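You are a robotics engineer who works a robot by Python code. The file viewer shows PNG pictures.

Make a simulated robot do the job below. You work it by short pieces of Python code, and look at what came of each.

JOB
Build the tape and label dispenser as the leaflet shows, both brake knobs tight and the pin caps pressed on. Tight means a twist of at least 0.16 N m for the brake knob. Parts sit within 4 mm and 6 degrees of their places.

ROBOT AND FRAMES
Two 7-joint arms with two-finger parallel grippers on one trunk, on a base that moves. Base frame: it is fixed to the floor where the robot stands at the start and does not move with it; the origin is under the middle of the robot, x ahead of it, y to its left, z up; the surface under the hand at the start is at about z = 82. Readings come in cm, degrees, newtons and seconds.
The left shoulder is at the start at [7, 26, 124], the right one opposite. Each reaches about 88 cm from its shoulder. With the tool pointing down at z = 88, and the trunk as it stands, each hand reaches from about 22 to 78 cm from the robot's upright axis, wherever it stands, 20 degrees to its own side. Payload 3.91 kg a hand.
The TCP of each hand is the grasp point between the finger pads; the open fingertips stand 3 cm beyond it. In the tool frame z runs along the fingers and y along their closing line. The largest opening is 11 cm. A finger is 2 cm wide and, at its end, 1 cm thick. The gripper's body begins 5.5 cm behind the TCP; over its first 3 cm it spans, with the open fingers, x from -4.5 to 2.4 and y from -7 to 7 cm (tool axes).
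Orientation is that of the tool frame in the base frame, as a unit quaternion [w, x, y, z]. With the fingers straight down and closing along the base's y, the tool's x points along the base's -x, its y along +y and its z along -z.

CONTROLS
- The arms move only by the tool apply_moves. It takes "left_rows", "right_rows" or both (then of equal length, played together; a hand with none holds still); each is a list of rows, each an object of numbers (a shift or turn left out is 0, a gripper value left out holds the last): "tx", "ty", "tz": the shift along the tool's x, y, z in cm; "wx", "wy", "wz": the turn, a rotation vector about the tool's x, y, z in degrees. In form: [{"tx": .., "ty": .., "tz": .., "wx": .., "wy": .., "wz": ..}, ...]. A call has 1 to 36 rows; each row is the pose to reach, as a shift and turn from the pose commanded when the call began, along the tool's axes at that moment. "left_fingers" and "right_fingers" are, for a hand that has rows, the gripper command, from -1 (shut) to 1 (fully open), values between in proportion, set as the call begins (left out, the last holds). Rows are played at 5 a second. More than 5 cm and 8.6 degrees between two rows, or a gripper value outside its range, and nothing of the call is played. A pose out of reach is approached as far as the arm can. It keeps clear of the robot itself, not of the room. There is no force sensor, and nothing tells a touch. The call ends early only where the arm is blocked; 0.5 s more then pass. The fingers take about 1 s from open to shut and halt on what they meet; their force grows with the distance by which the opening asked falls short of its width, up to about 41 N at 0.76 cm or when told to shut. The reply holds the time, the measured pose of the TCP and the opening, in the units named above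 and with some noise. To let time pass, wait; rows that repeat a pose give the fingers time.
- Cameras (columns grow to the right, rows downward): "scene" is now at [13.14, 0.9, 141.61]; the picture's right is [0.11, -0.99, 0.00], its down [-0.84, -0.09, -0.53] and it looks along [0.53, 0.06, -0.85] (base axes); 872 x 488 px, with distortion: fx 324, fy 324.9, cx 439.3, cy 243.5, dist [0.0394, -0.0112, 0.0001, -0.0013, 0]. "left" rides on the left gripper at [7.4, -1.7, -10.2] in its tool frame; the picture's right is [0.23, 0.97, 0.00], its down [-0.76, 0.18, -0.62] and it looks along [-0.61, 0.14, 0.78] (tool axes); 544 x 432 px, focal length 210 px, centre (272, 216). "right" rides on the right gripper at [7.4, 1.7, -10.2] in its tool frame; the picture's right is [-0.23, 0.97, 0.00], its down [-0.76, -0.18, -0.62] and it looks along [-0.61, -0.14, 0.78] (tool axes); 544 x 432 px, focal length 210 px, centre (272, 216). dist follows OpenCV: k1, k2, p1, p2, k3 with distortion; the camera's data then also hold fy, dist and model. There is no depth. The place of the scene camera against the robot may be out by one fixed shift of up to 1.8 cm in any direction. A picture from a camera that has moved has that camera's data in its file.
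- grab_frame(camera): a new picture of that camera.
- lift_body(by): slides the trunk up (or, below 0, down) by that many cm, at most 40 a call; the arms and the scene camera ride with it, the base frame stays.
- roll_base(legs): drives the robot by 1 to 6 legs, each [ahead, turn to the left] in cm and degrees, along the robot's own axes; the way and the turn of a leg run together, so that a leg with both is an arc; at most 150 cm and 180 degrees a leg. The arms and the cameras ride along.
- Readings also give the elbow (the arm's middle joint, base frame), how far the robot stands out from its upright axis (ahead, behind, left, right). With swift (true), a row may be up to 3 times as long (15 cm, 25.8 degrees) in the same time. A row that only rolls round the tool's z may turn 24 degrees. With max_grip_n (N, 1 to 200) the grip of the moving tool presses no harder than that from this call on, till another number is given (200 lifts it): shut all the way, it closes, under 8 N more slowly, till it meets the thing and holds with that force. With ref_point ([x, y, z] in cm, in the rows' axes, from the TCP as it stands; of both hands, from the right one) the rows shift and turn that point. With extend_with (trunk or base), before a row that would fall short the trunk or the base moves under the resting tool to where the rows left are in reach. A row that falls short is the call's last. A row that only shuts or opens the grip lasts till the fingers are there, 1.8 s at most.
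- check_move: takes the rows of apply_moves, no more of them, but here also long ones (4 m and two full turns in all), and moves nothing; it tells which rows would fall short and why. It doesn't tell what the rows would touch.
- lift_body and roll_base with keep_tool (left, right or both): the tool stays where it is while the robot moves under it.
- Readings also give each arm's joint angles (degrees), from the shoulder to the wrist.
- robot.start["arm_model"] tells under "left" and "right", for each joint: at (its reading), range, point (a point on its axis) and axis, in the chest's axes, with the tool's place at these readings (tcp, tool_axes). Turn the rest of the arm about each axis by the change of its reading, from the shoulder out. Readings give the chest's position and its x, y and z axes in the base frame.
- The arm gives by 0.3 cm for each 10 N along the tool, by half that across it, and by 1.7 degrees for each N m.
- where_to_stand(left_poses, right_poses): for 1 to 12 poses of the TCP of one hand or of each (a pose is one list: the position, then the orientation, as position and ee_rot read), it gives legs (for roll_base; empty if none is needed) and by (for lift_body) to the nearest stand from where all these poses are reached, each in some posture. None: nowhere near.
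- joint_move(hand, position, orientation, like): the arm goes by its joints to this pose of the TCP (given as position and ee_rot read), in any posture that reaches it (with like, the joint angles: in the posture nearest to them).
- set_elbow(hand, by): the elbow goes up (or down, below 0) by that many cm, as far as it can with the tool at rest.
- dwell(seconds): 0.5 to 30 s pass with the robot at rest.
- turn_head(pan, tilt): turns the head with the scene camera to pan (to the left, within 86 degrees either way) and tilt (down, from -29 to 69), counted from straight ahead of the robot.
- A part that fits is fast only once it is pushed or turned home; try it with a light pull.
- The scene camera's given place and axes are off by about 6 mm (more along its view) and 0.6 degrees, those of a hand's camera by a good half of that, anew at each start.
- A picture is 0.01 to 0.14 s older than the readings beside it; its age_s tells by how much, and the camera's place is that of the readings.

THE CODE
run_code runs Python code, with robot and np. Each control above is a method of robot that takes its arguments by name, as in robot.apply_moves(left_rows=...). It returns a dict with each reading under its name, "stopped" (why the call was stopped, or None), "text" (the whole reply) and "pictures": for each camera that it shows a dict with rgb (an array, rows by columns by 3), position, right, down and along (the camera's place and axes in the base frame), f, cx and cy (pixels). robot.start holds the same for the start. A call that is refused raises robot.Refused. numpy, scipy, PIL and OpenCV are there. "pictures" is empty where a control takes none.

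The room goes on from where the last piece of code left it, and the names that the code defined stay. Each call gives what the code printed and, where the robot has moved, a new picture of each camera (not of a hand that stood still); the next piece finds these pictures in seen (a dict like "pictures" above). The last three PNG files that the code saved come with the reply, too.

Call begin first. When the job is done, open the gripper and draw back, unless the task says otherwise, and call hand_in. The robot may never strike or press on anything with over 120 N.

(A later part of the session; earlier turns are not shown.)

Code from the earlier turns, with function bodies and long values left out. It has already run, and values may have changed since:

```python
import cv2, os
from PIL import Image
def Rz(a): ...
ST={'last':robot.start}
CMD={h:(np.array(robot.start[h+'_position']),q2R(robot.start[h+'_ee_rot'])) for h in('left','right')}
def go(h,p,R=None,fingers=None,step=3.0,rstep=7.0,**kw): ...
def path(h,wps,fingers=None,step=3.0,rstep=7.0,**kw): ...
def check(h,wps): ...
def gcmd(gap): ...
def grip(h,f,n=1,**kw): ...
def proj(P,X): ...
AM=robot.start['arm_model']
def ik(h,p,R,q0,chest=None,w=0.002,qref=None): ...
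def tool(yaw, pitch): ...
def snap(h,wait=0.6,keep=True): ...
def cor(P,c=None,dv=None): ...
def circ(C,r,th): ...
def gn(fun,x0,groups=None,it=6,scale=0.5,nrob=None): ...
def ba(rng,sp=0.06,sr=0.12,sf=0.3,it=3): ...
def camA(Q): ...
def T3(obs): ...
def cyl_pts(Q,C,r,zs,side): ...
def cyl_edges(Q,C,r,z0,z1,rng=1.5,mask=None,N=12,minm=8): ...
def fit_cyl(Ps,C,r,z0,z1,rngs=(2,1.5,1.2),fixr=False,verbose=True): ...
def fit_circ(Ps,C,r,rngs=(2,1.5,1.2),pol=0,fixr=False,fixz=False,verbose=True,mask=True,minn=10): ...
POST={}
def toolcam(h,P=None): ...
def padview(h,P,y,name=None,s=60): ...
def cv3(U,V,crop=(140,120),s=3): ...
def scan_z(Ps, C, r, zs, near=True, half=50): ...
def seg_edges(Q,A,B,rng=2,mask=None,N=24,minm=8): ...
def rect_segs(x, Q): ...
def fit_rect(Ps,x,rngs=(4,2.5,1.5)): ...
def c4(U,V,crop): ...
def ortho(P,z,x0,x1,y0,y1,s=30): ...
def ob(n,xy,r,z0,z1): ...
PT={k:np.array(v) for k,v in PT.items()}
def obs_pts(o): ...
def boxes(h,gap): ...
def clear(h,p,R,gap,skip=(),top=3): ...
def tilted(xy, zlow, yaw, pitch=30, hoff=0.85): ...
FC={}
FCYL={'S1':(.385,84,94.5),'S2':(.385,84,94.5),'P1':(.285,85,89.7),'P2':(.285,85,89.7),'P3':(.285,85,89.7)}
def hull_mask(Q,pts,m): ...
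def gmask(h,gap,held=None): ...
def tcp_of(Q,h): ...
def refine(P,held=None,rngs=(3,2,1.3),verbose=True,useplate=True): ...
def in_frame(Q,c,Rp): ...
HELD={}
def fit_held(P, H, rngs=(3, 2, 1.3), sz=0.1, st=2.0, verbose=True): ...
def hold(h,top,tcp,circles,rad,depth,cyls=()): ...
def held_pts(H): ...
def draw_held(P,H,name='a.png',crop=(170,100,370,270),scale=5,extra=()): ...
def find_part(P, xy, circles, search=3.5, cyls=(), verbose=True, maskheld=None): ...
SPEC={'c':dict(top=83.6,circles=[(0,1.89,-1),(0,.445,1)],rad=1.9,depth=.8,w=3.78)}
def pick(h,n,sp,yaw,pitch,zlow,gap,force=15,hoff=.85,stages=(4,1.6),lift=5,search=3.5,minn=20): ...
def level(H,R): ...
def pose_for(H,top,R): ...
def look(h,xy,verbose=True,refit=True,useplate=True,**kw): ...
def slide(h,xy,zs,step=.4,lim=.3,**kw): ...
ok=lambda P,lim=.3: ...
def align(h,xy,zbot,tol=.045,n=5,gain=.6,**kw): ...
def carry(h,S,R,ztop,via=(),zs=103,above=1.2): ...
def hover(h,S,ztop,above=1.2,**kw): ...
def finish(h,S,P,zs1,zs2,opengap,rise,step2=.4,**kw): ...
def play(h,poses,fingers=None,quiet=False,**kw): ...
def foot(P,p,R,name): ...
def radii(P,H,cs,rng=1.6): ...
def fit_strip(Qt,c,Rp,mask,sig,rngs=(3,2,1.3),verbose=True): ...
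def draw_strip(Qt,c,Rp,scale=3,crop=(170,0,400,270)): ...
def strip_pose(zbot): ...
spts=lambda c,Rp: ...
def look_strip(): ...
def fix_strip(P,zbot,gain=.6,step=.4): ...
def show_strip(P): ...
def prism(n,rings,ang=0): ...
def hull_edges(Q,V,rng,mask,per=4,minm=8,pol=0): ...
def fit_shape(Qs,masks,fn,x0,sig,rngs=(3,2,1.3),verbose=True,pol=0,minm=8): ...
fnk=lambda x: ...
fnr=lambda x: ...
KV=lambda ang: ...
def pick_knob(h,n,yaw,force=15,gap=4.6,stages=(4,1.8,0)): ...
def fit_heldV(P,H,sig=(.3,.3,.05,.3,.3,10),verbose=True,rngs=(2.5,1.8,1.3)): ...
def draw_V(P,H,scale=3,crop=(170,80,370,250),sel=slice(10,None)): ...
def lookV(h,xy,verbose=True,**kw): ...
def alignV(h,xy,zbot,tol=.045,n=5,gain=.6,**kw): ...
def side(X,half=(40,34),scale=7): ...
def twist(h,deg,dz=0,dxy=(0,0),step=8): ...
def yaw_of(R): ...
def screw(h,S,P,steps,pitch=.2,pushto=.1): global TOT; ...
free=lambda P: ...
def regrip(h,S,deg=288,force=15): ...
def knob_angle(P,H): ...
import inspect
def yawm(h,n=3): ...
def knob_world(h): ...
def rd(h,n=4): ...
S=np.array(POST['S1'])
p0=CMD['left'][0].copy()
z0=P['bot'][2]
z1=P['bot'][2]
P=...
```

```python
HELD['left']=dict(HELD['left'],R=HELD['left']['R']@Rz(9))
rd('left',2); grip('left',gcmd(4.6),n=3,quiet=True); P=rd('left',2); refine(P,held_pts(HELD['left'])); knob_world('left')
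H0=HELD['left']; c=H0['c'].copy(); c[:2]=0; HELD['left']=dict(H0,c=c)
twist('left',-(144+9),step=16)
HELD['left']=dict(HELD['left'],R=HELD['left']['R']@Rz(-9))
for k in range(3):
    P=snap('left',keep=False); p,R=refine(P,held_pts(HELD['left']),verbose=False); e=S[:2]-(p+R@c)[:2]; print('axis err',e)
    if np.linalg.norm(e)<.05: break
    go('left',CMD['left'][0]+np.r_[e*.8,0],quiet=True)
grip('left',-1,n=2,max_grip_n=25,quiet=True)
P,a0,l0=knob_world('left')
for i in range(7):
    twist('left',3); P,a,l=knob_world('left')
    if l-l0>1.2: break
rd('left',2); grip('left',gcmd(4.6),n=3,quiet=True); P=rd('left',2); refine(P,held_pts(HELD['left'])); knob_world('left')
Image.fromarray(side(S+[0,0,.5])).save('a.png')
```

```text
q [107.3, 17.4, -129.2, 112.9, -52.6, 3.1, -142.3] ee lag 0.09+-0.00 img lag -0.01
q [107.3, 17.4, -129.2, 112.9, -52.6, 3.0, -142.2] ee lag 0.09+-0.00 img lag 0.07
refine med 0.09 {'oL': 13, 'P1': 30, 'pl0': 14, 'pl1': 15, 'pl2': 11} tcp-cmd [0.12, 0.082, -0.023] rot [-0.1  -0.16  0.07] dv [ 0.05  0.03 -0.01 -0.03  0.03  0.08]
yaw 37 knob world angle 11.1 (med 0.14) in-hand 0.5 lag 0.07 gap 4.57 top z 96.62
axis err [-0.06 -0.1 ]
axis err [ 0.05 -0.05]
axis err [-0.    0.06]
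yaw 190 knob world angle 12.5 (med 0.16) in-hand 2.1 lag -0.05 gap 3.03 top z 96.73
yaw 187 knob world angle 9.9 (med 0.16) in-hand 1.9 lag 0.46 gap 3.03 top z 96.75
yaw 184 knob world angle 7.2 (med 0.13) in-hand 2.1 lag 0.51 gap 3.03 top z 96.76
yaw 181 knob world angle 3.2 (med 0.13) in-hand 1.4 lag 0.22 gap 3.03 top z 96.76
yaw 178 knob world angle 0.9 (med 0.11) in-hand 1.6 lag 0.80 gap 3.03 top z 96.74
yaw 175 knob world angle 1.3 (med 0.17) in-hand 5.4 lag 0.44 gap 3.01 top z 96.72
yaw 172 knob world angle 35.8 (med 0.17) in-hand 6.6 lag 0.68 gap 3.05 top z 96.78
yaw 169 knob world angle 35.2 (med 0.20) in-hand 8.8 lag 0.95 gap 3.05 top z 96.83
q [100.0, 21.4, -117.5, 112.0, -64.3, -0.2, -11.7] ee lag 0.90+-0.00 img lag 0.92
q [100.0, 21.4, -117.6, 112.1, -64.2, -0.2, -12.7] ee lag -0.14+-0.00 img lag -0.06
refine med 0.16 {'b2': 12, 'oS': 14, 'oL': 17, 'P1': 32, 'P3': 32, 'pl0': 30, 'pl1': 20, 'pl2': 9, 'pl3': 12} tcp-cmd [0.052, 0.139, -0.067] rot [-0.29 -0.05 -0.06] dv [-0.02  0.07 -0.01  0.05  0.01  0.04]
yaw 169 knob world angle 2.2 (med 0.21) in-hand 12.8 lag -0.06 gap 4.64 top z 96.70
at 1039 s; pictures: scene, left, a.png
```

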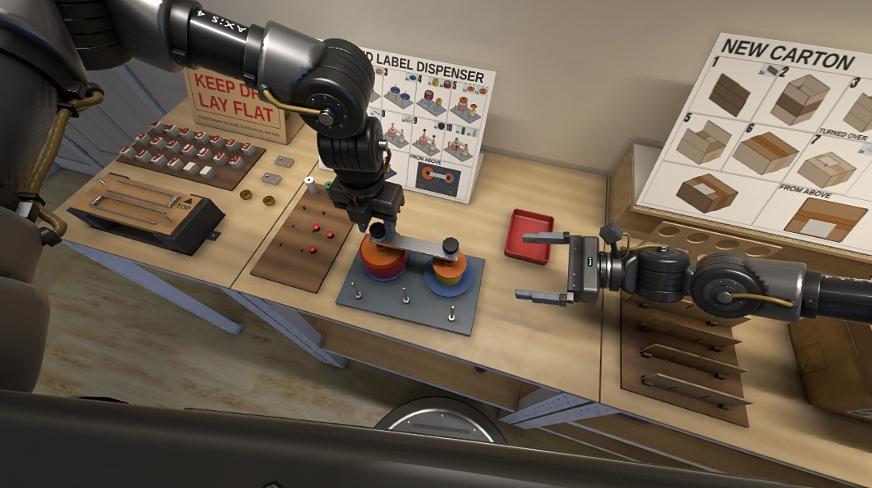

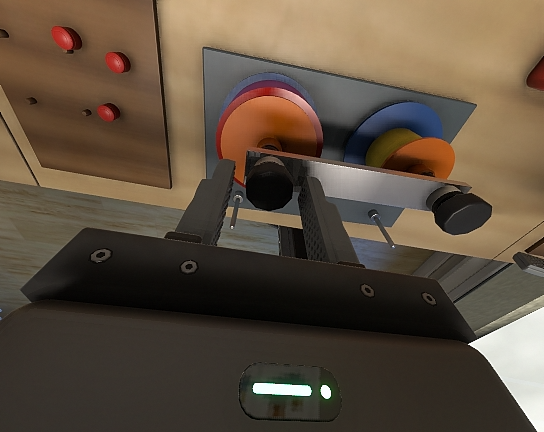

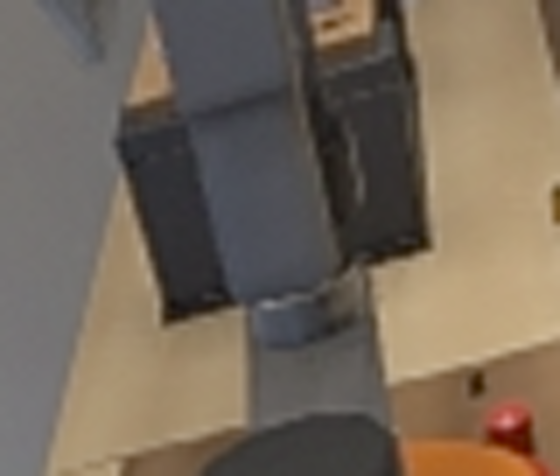

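```python
p0,R0=CMD['left']
go('left',p0+[0,0,1.5],step=.5,quiet=True); go('left',p0+[0,0,7],step=2,quiet=True)
ob('knob1',POST['S1'][:2],1.62,94.6,96.75); HELD['left']=None
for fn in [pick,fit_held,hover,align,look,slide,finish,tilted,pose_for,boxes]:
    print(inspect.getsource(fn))
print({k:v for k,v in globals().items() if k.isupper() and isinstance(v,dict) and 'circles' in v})
print(PT); print(FC); print(FCYL)
```

```text
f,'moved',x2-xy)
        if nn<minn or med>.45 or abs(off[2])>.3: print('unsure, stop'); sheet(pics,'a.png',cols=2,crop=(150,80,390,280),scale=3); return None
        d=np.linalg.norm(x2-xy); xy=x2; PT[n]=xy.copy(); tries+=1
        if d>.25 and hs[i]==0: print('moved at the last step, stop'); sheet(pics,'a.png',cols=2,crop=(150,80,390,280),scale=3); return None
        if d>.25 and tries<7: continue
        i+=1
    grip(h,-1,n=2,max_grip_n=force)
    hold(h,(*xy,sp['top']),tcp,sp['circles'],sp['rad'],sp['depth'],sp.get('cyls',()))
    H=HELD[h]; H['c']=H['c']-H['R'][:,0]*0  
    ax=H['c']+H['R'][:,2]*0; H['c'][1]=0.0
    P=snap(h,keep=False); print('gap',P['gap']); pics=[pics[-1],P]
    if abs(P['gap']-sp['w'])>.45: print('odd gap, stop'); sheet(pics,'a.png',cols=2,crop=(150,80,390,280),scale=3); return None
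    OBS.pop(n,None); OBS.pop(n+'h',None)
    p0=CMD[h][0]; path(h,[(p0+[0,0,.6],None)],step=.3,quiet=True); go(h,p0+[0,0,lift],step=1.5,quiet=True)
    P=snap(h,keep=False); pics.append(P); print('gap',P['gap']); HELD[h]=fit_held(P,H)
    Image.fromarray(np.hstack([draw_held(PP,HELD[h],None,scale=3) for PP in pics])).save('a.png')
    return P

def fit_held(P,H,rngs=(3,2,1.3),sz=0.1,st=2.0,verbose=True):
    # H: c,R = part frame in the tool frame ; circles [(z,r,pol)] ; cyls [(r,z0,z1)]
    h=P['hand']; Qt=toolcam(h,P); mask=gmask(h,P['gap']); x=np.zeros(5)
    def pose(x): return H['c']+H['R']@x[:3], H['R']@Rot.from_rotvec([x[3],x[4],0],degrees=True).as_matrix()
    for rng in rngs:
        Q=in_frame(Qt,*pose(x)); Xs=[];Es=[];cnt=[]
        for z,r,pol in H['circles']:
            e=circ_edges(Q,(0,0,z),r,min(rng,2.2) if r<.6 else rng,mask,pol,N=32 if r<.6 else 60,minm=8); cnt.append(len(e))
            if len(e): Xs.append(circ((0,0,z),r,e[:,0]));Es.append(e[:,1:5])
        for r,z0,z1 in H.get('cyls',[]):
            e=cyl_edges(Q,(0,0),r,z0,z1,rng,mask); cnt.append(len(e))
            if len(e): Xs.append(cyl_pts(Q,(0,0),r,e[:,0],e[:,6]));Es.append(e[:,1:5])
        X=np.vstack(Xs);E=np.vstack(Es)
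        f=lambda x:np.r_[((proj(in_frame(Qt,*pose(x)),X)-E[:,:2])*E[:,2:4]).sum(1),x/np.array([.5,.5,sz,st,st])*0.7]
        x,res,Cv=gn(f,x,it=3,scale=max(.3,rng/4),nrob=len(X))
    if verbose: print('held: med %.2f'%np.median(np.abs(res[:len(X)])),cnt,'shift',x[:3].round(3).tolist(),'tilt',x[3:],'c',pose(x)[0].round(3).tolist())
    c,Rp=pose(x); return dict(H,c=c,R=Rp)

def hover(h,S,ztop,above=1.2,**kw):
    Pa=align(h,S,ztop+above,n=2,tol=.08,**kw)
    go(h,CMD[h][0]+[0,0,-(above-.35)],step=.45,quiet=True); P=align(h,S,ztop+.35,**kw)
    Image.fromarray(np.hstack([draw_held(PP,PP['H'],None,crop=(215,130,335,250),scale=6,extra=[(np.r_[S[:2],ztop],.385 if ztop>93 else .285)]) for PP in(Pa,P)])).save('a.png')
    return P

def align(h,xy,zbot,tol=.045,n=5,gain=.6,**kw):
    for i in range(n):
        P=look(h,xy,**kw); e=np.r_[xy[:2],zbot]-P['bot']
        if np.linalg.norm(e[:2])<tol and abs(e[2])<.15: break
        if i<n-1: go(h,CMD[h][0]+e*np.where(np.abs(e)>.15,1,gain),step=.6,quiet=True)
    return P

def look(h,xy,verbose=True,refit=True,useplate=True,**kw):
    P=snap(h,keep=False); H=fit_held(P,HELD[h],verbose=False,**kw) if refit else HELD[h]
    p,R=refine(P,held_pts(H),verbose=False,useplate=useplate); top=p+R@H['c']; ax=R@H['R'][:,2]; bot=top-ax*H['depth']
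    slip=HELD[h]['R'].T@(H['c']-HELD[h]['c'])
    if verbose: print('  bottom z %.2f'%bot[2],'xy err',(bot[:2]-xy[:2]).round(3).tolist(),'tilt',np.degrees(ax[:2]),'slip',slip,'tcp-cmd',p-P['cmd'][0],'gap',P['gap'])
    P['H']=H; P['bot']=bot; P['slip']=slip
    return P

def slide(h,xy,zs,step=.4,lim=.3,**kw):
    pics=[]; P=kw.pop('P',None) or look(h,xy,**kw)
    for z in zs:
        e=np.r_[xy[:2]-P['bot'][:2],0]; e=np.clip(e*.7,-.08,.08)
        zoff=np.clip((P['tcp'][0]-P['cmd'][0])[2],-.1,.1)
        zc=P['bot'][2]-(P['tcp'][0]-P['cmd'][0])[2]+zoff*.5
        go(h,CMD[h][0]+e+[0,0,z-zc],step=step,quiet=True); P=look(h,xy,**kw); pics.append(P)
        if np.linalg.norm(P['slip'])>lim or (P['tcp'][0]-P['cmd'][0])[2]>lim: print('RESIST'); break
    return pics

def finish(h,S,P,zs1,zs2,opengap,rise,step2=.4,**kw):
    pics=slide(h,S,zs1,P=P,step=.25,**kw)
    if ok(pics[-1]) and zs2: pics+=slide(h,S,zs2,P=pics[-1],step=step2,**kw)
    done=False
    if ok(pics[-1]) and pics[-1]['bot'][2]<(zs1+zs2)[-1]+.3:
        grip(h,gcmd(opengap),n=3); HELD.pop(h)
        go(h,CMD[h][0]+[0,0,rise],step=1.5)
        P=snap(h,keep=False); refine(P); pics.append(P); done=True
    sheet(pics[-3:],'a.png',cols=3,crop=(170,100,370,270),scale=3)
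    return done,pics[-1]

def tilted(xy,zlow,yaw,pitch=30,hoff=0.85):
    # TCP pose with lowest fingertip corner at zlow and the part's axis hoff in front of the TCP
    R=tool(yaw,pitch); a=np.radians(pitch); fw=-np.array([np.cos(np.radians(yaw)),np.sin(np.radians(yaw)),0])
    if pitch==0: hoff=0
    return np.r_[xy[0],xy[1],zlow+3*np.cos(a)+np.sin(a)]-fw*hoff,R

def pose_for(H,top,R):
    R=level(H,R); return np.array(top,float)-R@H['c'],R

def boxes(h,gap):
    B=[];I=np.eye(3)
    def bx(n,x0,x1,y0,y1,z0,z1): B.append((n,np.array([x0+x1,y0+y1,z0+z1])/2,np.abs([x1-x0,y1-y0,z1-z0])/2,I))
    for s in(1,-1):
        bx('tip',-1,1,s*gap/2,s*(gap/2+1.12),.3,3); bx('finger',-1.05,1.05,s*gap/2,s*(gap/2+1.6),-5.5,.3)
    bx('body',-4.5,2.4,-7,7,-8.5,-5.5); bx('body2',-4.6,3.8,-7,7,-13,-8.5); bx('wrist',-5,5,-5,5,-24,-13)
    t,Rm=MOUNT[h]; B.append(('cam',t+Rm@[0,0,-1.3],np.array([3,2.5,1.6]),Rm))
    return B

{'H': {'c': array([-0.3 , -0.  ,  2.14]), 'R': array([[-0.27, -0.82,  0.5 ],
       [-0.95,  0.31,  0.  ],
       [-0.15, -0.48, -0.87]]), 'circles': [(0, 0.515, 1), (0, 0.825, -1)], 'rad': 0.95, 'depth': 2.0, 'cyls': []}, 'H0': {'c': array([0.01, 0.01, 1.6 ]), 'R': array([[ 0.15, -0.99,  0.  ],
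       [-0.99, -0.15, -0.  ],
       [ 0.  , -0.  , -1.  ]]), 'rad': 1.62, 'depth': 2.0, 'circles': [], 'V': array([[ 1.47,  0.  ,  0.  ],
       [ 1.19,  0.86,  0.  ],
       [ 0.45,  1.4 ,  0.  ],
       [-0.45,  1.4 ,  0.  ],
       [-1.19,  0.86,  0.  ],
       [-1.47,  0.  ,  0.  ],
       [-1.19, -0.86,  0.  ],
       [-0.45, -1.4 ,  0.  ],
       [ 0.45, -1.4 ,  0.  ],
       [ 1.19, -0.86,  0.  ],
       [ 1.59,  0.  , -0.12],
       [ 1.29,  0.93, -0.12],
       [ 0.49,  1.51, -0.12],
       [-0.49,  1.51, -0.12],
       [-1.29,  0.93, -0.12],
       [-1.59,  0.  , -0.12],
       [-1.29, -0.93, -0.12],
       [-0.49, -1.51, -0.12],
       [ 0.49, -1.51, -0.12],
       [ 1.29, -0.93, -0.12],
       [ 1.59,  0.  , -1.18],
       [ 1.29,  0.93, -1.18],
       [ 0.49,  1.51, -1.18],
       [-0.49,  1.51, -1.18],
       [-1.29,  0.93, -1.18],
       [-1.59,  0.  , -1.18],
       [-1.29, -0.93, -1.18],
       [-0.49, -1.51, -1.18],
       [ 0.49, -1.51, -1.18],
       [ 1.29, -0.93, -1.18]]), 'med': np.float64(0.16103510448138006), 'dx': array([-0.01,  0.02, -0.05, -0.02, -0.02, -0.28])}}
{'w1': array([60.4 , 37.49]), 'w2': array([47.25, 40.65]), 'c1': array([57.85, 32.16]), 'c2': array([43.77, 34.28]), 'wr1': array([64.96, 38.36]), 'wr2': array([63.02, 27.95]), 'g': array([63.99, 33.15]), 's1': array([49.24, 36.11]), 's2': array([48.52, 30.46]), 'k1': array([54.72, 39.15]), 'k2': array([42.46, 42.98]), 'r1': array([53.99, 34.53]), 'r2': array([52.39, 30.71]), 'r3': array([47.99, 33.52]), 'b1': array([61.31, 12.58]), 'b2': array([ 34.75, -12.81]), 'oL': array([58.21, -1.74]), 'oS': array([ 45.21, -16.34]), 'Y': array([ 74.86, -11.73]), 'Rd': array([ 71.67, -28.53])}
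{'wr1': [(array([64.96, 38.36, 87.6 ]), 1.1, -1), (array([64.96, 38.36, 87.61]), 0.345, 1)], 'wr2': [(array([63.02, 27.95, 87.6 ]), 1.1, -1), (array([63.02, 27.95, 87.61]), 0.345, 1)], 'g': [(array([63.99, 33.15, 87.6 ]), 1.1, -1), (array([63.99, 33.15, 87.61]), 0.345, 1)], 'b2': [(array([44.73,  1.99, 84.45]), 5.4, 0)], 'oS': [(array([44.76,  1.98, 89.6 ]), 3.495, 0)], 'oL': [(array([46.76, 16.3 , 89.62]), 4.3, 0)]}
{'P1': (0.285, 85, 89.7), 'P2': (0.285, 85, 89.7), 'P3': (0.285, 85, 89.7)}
at 1041 s; pictures: scene, left
```

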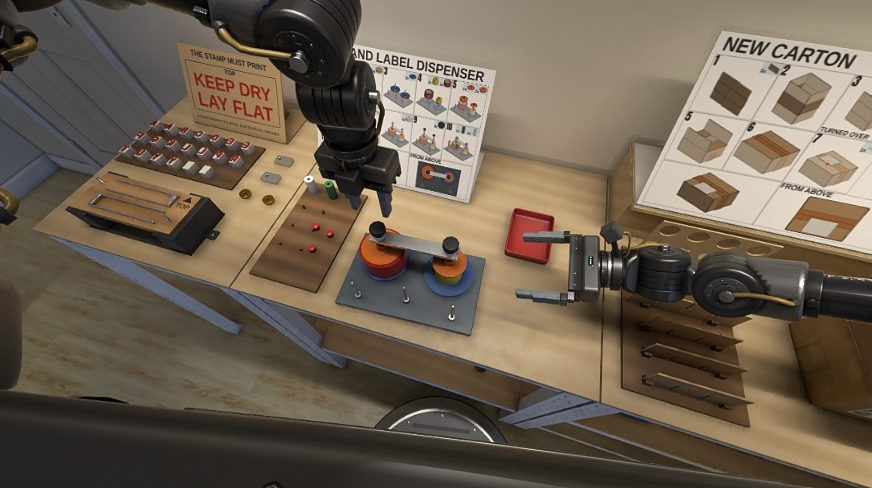

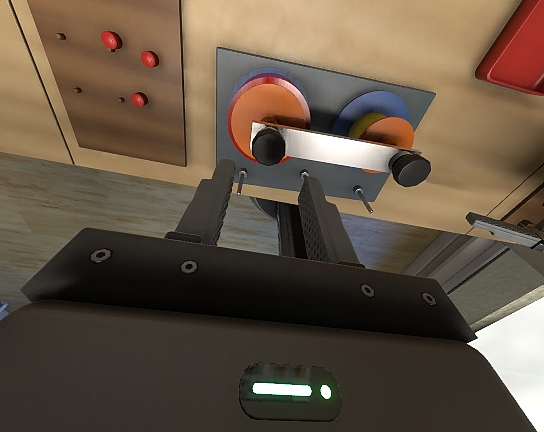

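```python
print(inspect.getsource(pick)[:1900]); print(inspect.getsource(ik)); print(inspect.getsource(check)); print(SPEC if 'SPEC' in globals() else None)
for n in ('wr1','g','wr2'):
    for yaw in (100,120,140,155,170,185,200):
        p,R=tilted(PT[n],85.0,yaw)
        print(n,yaw,clear('left',p,R,3.6,skip=[n],top=2))
```

```text
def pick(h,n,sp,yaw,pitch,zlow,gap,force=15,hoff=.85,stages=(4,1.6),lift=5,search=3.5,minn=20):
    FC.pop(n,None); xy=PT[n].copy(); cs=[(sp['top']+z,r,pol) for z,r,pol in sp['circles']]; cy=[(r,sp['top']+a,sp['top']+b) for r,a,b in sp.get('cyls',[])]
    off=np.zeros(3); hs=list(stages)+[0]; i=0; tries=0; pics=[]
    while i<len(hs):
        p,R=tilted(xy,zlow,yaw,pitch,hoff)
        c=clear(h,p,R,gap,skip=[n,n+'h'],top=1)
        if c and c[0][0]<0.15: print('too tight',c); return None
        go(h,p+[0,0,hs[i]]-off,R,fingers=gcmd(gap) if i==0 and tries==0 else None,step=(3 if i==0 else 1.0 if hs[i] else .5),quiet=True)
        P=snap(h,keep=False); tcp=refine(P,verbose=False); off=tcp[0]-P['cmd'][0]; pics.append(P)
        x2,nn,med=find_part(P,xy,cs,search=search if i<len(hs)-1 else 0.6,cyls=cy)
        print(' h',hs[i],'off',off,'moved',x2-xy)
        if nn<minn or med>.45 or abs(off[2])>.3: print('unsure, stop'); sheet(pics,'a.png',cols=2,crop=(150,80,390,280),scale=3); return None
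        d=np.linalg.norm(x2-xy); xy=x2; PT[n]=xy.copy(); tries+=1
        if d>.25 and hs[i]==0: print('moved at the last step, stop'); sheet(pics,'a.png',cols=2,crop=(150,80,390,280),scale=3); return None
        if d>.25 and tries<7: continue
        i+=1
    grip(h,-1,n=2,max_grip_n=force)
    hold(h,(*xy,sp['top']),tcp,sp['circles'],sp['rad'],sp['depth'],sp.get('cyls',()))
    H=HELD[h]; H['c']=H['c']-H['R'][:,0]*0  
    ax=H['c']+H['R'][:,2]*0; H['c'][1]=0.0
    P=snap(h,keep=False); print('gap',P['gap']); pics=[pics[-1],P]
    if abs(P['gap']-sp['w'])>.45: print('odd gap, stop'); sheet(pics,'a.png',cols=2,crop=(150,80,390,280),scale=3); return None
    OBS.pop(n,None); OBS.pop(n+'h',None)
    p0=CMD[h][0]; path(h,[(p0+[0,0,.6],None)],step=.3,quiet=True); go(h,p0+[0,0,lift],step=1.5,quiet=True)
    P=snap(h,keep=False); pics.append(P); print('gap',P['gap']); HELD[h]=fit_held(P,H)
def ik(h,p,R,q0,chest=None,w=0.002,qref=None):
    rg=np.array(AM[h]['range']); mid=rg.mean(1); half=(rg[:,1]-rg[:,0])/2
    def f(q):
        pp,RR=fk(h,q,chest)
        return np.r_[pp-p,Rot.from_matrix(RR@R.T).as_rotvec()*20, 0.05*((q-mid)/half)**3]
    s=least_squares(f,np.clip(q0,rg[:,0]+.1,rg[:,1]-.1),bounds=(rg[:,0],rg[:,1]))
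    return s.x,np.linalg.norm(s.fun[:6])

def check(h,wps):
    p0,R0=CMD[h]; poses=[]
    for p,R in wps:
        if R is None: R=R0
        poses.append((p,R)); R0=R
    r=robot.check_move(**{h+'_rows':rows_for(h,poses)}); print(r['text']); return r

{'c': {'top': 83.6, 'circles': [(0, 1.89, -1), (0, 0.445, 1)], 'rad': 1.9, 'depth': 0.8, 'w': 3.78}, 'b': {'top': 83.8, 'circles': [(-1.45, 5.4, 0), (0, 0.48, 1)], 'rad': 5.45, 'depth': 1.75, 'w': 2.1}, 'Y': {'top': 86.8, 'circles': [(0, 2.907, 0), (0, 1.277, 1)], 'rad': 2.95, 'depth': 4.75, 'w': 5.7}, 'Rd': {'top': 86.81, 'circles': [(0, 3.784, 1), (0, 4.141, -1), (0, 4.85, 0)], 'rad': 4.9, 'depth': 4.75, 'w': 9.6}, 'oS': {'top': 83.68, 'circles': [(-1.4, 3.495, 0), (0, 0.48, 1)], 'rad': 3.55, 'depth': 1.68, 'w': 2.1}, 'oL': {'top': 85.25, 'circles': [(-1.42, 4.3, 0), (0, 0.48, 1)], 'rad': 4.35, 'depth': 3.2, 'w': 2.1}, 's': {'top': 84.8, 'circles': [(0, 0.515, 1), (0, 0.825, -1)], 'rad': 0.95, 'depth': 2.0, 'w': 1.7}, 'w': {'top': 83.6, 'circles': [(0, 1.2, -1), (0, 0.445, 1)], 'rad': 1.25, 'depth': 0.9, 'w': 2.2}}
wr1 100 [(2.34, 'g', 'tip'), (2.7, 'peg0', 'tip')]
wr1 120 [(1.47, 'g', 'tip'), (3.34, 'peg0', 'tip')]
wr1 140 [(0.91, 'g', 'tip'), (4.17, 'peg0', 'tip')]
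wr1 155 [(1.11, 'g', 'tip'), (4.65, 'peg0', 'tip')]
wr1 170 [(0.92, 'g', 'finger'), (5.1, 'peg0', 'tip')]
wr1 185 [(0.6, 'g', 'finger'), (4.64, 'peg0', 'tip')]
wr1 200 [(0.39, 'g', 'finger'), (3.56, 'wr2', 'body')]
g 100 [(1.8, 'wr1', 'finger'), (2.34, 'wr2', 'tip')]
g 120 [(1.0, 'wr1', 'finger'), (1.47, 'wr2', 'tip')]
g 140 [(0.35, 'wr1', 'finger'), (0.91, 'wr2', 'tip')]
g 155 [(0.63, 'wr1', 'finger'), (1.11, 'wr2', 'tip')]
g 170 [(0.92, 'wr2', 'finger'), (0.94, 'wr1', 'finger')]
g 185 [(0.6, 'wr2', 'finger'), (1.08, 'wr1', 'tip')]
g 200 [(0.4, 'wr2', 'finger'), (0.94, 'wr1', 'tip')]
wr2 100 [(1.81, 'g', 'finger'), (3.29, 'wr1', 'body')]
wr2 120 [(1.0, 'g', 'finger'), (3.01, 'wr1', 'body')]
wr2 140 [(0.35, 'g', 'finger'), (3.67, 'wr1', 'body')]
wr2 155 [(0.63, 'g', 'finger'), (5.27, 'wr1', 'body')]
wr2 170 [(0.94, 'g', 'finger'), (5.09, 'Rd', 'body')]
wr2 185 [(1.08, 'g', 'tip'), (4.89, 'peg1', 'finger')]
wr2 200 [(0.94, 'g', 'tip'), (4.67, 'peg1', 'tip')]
at 1041 s; pictures: none, as the robot has not moved
```

```python
rg=np.array(AM['left']['range']); print(rg.tolist())
def reach(h,p,R,q0=None):
    q0=np.array(ST['last'][h+'_joint angles']) if q0 is None else q0
    q,e=ik(h,p,R,q0,None); rg=np.array(AM[h]['range']); m=np.minimum(q-rg[:,0],rg[:,1]-q)
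    return round(e,2),'margin %.0f j%d'%(m.min(),m.argmin()+1),q.round(0).tolist()
for n in ('P1','P2','P3'):
    for yaw in (60,80,100,120,140,160,180):
        p,R=tilted(POST[n][:2],86.8,yaw)
        print(n,yaw,clear('left',p,R,3.6,skip=[n,n+'c'],top=2),reach('left',p,R),reach('left',p+[0,0,7],R)[:2])
```

```text
[[-66.0, 170.0], [-23.0, 147.0], [-147.0, 147.0], [2.0, 144.0], [-84.0, 84.0], [-115.0, 115.0], [-172.0, 172.0]]
P1 60 [(1.19, 'knob1', 'body'), (1.48, 'Rd', 'finger')] (np.float64(0.0), 'margin 23 j7', [76.0, 47.0, -105.0, 112.0, -54.0, 7.0, -149.0]) (np.float64(0.0), 'margin 24 j4')
P1 80 [(1.76, 'Rd', 'tip'), (2.24, 'oL', 'finger')] (np.float64(0.0), 'margin 26 j4', [66.0, 53.0, -95.0, 118.0, -52.0, -4.0, -133.0]) (np.float64(0.0), 'margin 18 j4')
P1 100 [(1.67, 'Rd', 'tip'), (2.58, 'oL', 'tip')] (np.float64(0.0), 'margin 19 j4', [57.0, 56.0, -86.0, 125.0, -49.0, -17.0, -117.0]) (np.float64(0.0), 'margin 11 j4')
P1 120 [(2.15, 'Rd', 'tip'), (3.06, 'oL', 'tip')] (np.float64(0.0), 'margin 14 j4', [51.0, 57.0, -83.0, 130.0, -48.0, -32.0, -99.0]) (np.float64(0.0), 'margin 5 j4')
P1 140 [(3.04, 'Rd', 'tip'), (3.88, 'oL', 'tip')] (np.float64(0.0), 'margin 9 j4', [53.0, 54.0, -88.0, 135.0, -49.0, -49.0, -76.0]) (np.float64(0.0), 'margin 0 j4')
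P1 160 [(3.45, 'Rd', 'tip'), (4.25, 'oL', 'tip')] (np.float64(0.0), 'margin 6 j4', [73.0, 38.0, -117.0, 138.0, -58.0, -64.0, -25.0]) (np.float64(1.23), 'margin 0 j4')
P1 180 [(2.62, 'Rd', 'tip'), (3.49, 'oL', 'tip')] (np.float64(0.0), 'margin 0 j3', [87.0, -1.0, -147.0, 138.0, -83.0, -62.0, 64.0]) (np.float64(1.74), 'margin 0 j3')
P2 60 [(-1.31, 'knob1', 'body2'), (-1.05, 'strip10', 'body')] (np.float64(0.0), 'margin 32 j5', [75.0, 33.0, -104.0, 111.0, -52.0, 2.0, -137.0]) (np.float64(0.0), 'margin 25 j4')
P2 80 [(-0.92, 'knob1', 'body'), (-0.78, 'strip12', 'body')] (np.float64(0.0), 'margin 26 j4', [68.0, 38.0, -97.0, 118.0, -51.0, -12.0, -120.0]) (np.float64(0.0), 'margin 18 j4')
P2 100 [(1.18, 'knob1', 'body'), (1.22, 'strip11', 'body')] (np.float64(0.0), 'margin 20 j4', [62.0, 40.0, -93.0, 124.0, -51.0, -27.0, -103.0]) (np.float64(0.0), 'margin 11 j4')
P2 120 [(2.17, 'knob1', 'body'), (2.31, 'P1', 'body')] (np.float64(0.0), 'margin 15 j4', [61.0, 38.0, -95.0, 129.0, -52.0, -43.0, -81.0]) (np.float64(0.0), 'margin 6 j4')
P2 140 [(2.3, 'P1', 'body'), (2.68, 'Rd', 'tip')] (np.float64(0.0), 'margin 12 j4', [70.0, 28.0, -109.0, 132.0, -57.0, -57.0, -43.0]) (np.float64(0.0), 'margin 2 j4')
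P2 160 [(2.63, 'Rd', 'tip'), (3.48, 'oL', 'tip')] (np.float64(0.0), 'margin 11 j3', [87.0, -1.0, -136.0, 133.0, -69.0, -60.0, 26.0]) (np.float64(0.0), 'margin 1 j4')
P2 180 [(3.13, 'Rd', 'tip'), (3.95, 'b2', 'tip')] (np.float64(0.0), 'margin 5 j3', [90.0, -17.0, -142.0, 130.0, -78.0, -48.0, 65.0]) (np.float64(0.0), 'margin 3 j2')
P3 60 [(-1.03, 'strip2', 'body'), (-1.02, 'strip1', 'body')] (np.float64(0.0), 'margin 32 j5', [73.0, 19.0, -103.0, 110.0, -52.0, -5.0, -125.0]) (np.float64(0.0), 'margin 26 j4')
P3 80 [(0.59, 'strip5', 'body'), (0.61, 'strip4', 'body')] (np.float64(0.0), 'margin 27 j4', [68.0, 23.0, -99.0, 117.0, -52.0, -20.0, -108.0]) (np.float64(0.0), 'margin 19 j4')
P3 100 [(1.66, 'knob2', 'body'), (2.43, 'strip2', 'body')] (np.float64(0.0), 'margin 21 j4', [65.0, 23.0, -99.0, 123.0, -52.0, -35.0, -88.0]) (np.float64(0.0), 'margin 13 j4')
P3 120 [(2.12, 'P2', 'body'), (2.97, 'b2', 'tip')] (np.float64(0.0), 'margin 18 j4', [69.0, 17.0, -106.0, 126.0, -56.0, -50.0, -58.0]) (np.float64(0.0), 'margin 9 j4')
P3 140 [(3.4, 'b2', 'tip'), (3.44, 'oS', 'tip')] (np.float64(0.0), 'margin 17 j4', [81.0, -2.0, -123.0, 127.0, -66.0, -57.0, -5.0]) (np.float64(0.0), 'margin 7 j4')
P3 160 [(3.82, 'b2', 'tip'), (4.04, 'oS', 'tip')] (np.float64(0.0), 'margin 2 j2', [87.0, -21.0, -133.0, 125.0, -77.0, -49.0, 43.0]) (np.float64(0.0), 'margin 0 j2')
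P3 180 [(4.31, 'b2', 'tip'), (4.87, 'oS', 'tip')] (np.float64(0.89), 'margin 0 j2', [86.0, -23.0, -129.0, 120.0, -84.0, -38.0, 61.0]) (np.float64(1.05), 'margin 0 j2')
at 1041 s; pictures: none, as the robot has not moved
```

```python
SPEC['wr']=dict(top=87.6,circles=[(0,1.1,-1),(0,.345,1)],rad=1.15,depth=4.8,w=2.15)
p,R=tilted(PT['wr1'],84.6,105)
wps=[(np.r_[50,26,105],tool(135,15)),(np.r_[p[:2],102],R),(p+[0,0,7],R)]
check('left',wps); print([clear('left',w[0],w[1],4.6,top=1) for w in wps])
path('left',wps,step=3)
P=pick('left','wr1',SPEC['wr'],105,30,84.6,4.0,force=15,stages=(5,3.4,1.6),lift=6)
```

```text
every row is in reach
[[(7.4, 'knob1', 'tip')], [(11.37, 'wr1', 'tip')], [(4.18, 'wr1', 'tip')]]
left pos [64.74 39.31 94.64] err [ 0.    0.13 -0.06] roterr [-0.22 -0.25 -0.14] gap 4.64 t 1044.5
part at [64.953, 38.385] n 72 med 0.10
 h 5 off [-0.01  0.12  0.01] moved [-0.01  0.03]
part at [64.974, 38.34] n 72 med 0.15
 h 3.4 off [ 0.06  0.06 -0.09] moved [ 0.02 -0.04]
part at [64.967, 38.372] n 72 med 0.10
 h 1.6 off [ 0.07  0.08 -0.07] moved [-0.01  0.03]
part at [64.964, 38.36] n 68 med 0.09
 h 0 off [ 0.13  0.08 -0.05] moved [-0.   -0.01]
left pos [64.73 39.16 87.73] err [ 0.06  0.05 -0.03] roterr [-0.22 -0.21  0.02] gap 2.01 t 1053.1
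gap 2.01
gap 2.01
held: med 0.24 [22, 27] shift [-0.002, -0.036, -0.049] tilt [-0.29  0.05] c [0.678, 0.011, 0.586]
at 1056 s; pictures: scene, left, a.png
```

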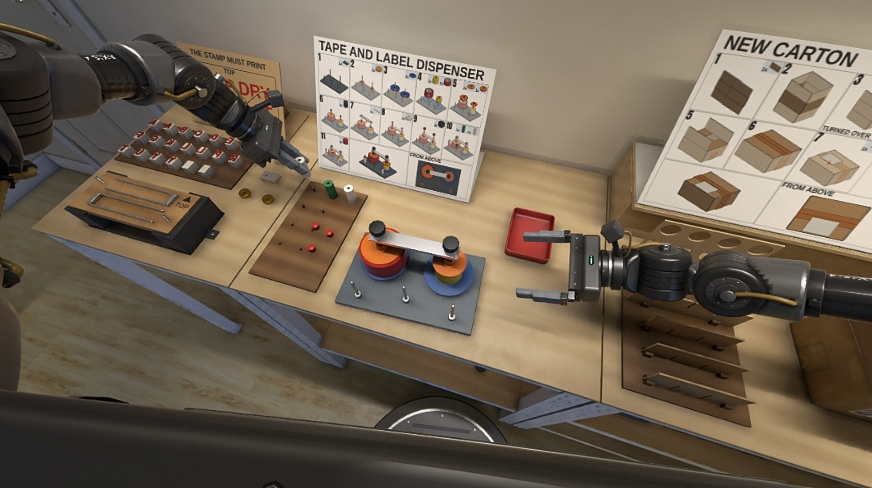

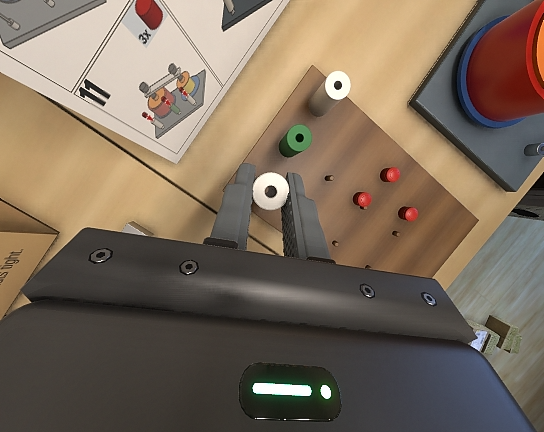

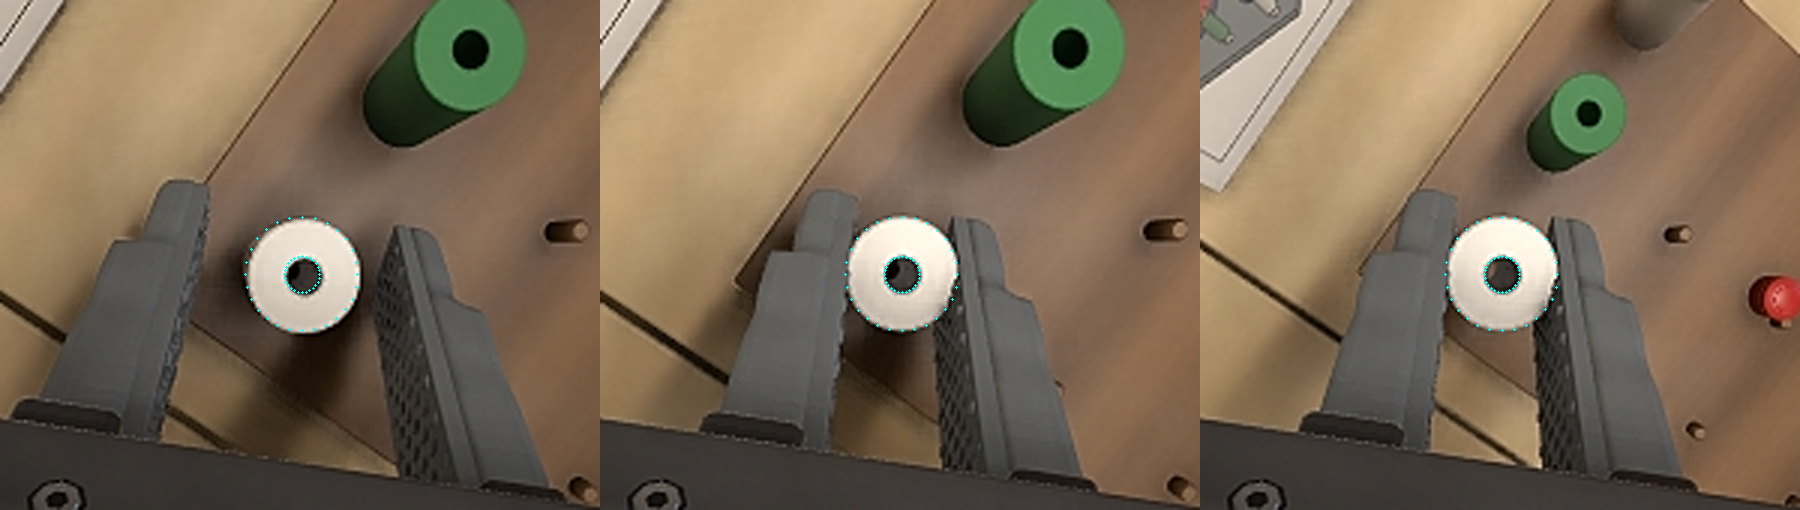

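```python
H=HELD['left']; print('axis in tool',H['R'][:,2].round(4).tolist())
p,R=pose_for(H,[57,21,102],tool(110,30))
path('left',[(np.r_[CMD['left'][0][:2],p[2]],None),(p,R)],step=2.5)
P=snap('left',keep=False)
def bore(P,H,scale=14,half=24,extra=(),gamma=.6):
    Qt=toolcam(P['hand'],P); Q=in_frame(Qt,H['c'],H['R']); u,v=proj(Q,np.zeros((1,3)))[0]; u0,v0=int(u)-half,int(v)-half
    a=P['rgb'][v0:v0+2*half,u0:u0+2*half]; a=(255*(a/255.)**gamma).astype(np.uint8); a=cv2.resize(a,None,fx=scale,fy=scale,interpolation=cv2.INTER_CUBIC); b=a.copy()
    th=np.linspace(0,2*np.pi,25)
    for z,r,col in [(0,.345,(0,255,255)),(-H['depth'],.345,(255,0,255)),(0,1.1,(0,255,255))]:
        for x,y in proj(Q,circ((0,0,z),r,th)): cv2.circle(b,(int((x-u0+.5)*scale),int((y-v0+.5)*scale)),1,col,-1)
    for C,r in extra:
        for x,y in proj(cor(P),circ(C,r,th)): cv2.circle(b,(int((x-u0+.5)*scale),int((y-v0+.5)*scale)),1,(255,255,0),-1)
    return np.hstack([a,b])
Image.fromarray(bore(P,H)).save('a.png')
```

```text
axis in tool [0.4992, -0.0056, -0.8665]
left pos [ 56.7   21.81 102.13] err [-0.01 -0.02 -0.04] roterr [ 0.04 -0.1   0.17] gap 2.01 t 1059.1
at 1060 s; pictures: scene, left, a.png
```

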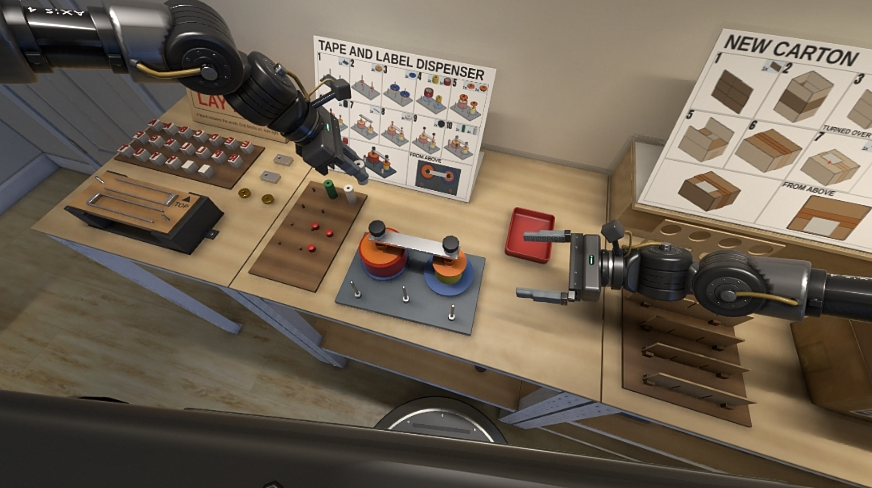

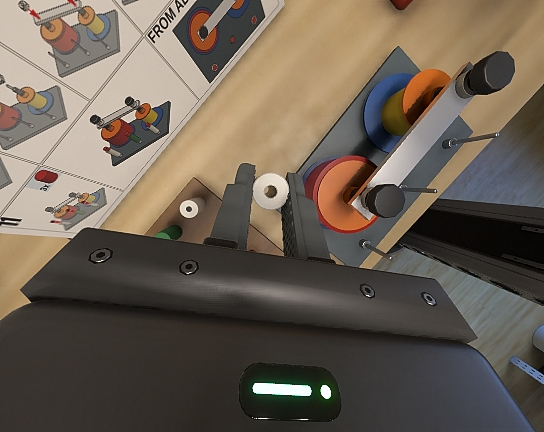

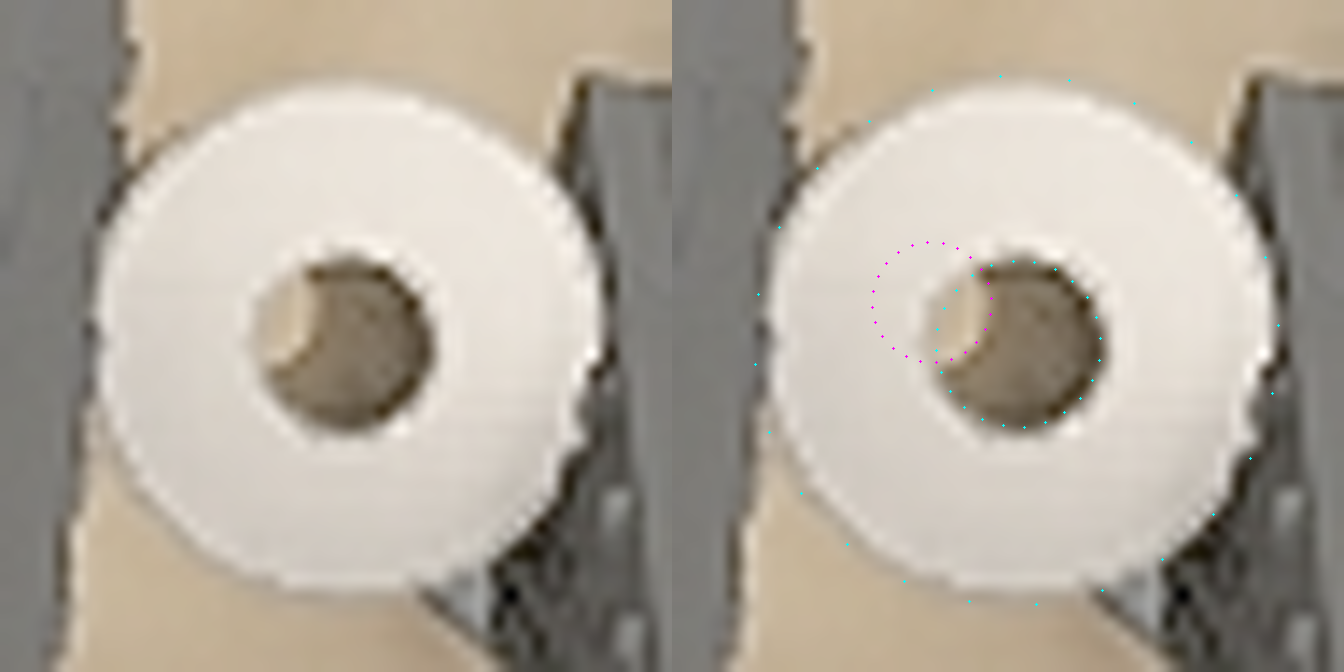

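```python
S=np.array(POST['P3']); print(S, POST)
H=HELD['left']; R=level(H,tool(110,30)); pp=lambda x,y,zb: np.array([x,y,zb+4.8])-R@H['c']
wps=[(pp(55,19,98.3),R),(pp(42,7,98.3),R),(pp(37,2.3,95),R),(pp(S[0],S[1],93),R),(pp(S[0],S[1],91.5),R)]
check('left',wps); print([clear('left',w[0],w[1],2.1,top=1) for w in wps])
path('left',wps,step=2); print(ST['last']['left_joint angles'])
P=align('left',S,91.4,n=2,tol=.08,st=.1)
Image.fromarray(np.hstack([side(np.r_[S[:2],91],half=(30,40),scale=8)[:640],bore(P,P['H'],scale=10,half=32,extra=[(np.r_[S[:2],90.25],.29)])])).save('a.png')
```

```text
[35.12  0.5  90.3 ] {'S1': array([46.75, 16.25, 95.4 ]), 'S2': array([44.79,  2.  , 95.4 ]), 'P1': array([37.82, 20.29, 90.3 ]), 'P2': array([37.87, 10.22, 90.3 ]), 'P3': array([35.12,  0.5 , 90.3 ])}
every row is in reach
[[(6.0, 'knob1', 'tip')], [(5.11, 'knob2', 'tip')], [(3.8, 'knob2', 'tip')], [(4.63, 'P3', 'tip')], [(3.16, 'P3', 'tip')]]
left pos [34.77  1.53 96.54] err [-0.06  0.2   0.07] roterr [-0.18  0.12 -0.14] gap 2.01 t 1063.7
[89.4, 13.4, -116.4, 133.4, -44.8, -38.5, -55.8]
  bottom z 91.43 xy err [0.08, 0.112] tilt [-0.09  0.16] slip [-0.    0.   -0.06] tcp-cmd [ 0.07  0.13 -0.01] gap 2.01
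  bottom z 91.47 xy err [0.011, -0.021] tilt [0.08 0.18] slip [-0.    0.   -0.06] tcp-cmd [0.07 0.06 0.04] gap 2.01
at 1066 s; pictures: scene, left, a.png
```

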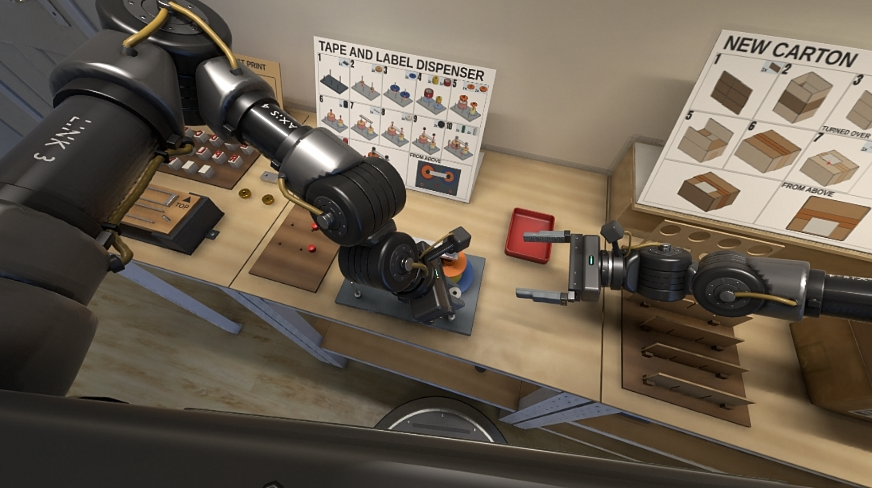

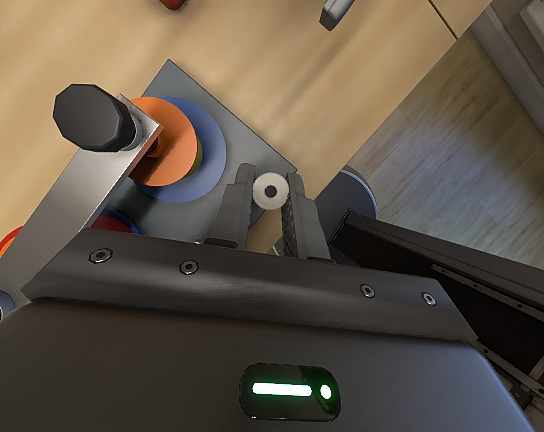

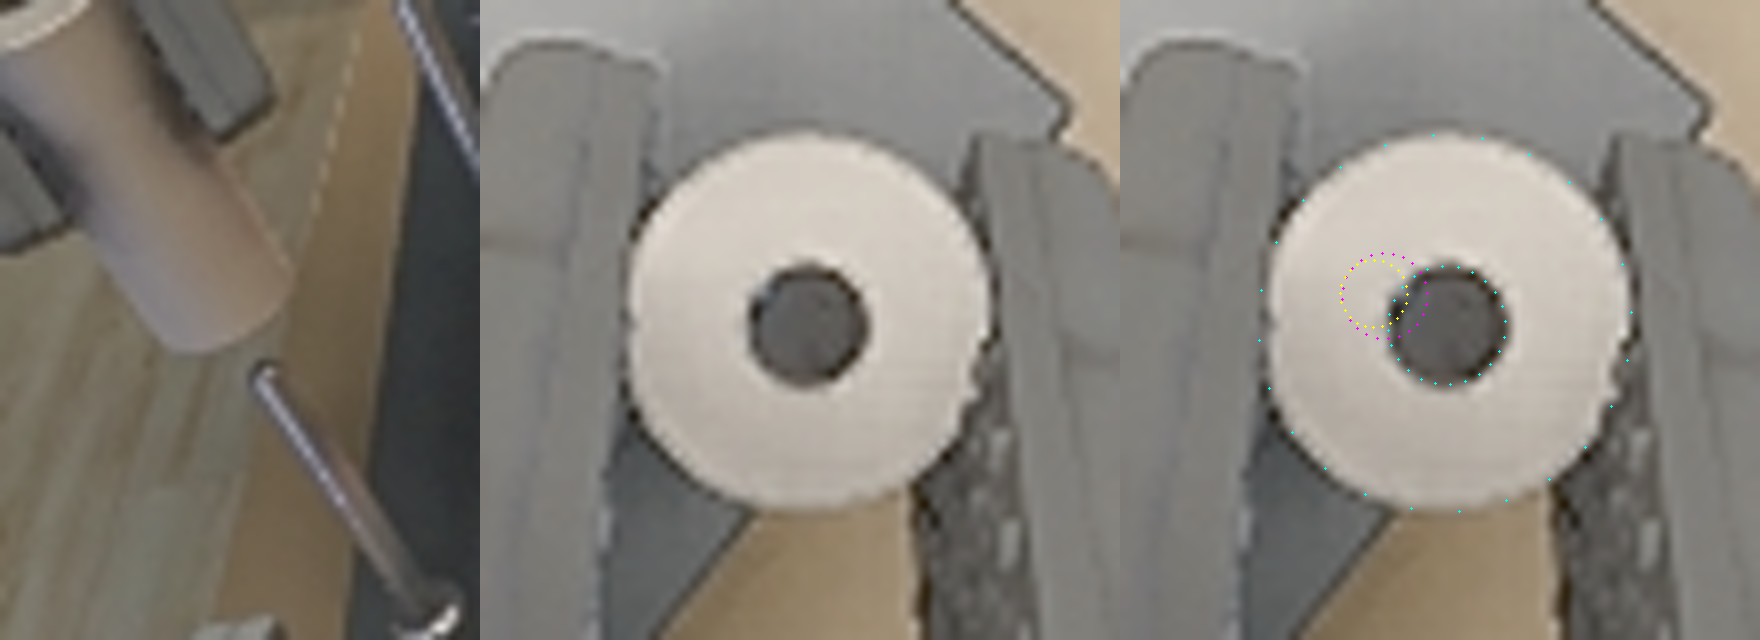

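```python
FCYL.pop('P3',None)
HELD['left']=dict(HELD['left'],c=P['H']['c'])
go('left',CMD['left'][0]+[0,0,-.8],step=.4,quiet=True); P=align('left',S,90.6,tol=.035,st=.1)
ims=[side(np.r_[S[:2],90.5],half=(24,34),scale=6)]
pics=slide('left',S,[90.3,90.0,89.7,89.3],P=P,step=.2,lim=.22,st=.1); P=pics[-1]
ims.append(side(np.r_[S[:2],90.5],half=(24,34),scale=6)); Image.fromarray(np.hstack(ims)).save('a.png')
```

```text
bottom z 90.58 xy err [0.007, 0.047] tilt [-0.07  0.15] slip [-0.    0.   -0.04] tcp-cmd [ 0.05  0.13 -0.01] gap 2.01
  bottom z 90.65 xy err [0.038, -0.063] tilt [0.   0.15] slip [-0.01 -0.   -0.03] tcp-cmd [0.1  0.05 0.04] gap 2.01
  bottom z 90.57 xy err [-0.023, -0.018] tilt [0.02 0.18] slip [-0.    0.   -0.04] tcp-cmd [0.06 0.05 0.01] gap 2.01
  bottom z 90.33 xy err [-0.009, 0.052] tilt [-0.02  0.2 ] slip [-0.    0.   -0.04] tcp-cmd [0.05 0.11 0.03] gap 2.01
  bottom z 90.03 xy err [-0.005, -0.026] tilt [0.08 0.16] slip [-0.01  0.   -0.03] tcp-cmd [0.06 0.07 0.04] gap 2.01
  bottom z 89.69 xy err [0.009, -0.037] tilt [-0.    0.13] slip [-0.01  0.   -0.03] tcp-cmd [0.07 0.04 0.01] gap 2.01
  bottom z 89.40 xy err [-0.044, -0.009] tilt [0.05 0.26] slip [-0.01 -0.   -0.03] tcp-cmd [0.03 0.05 0.1 ] gap 2.01
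at 1074 s; pictures: scene, left, a.png
```

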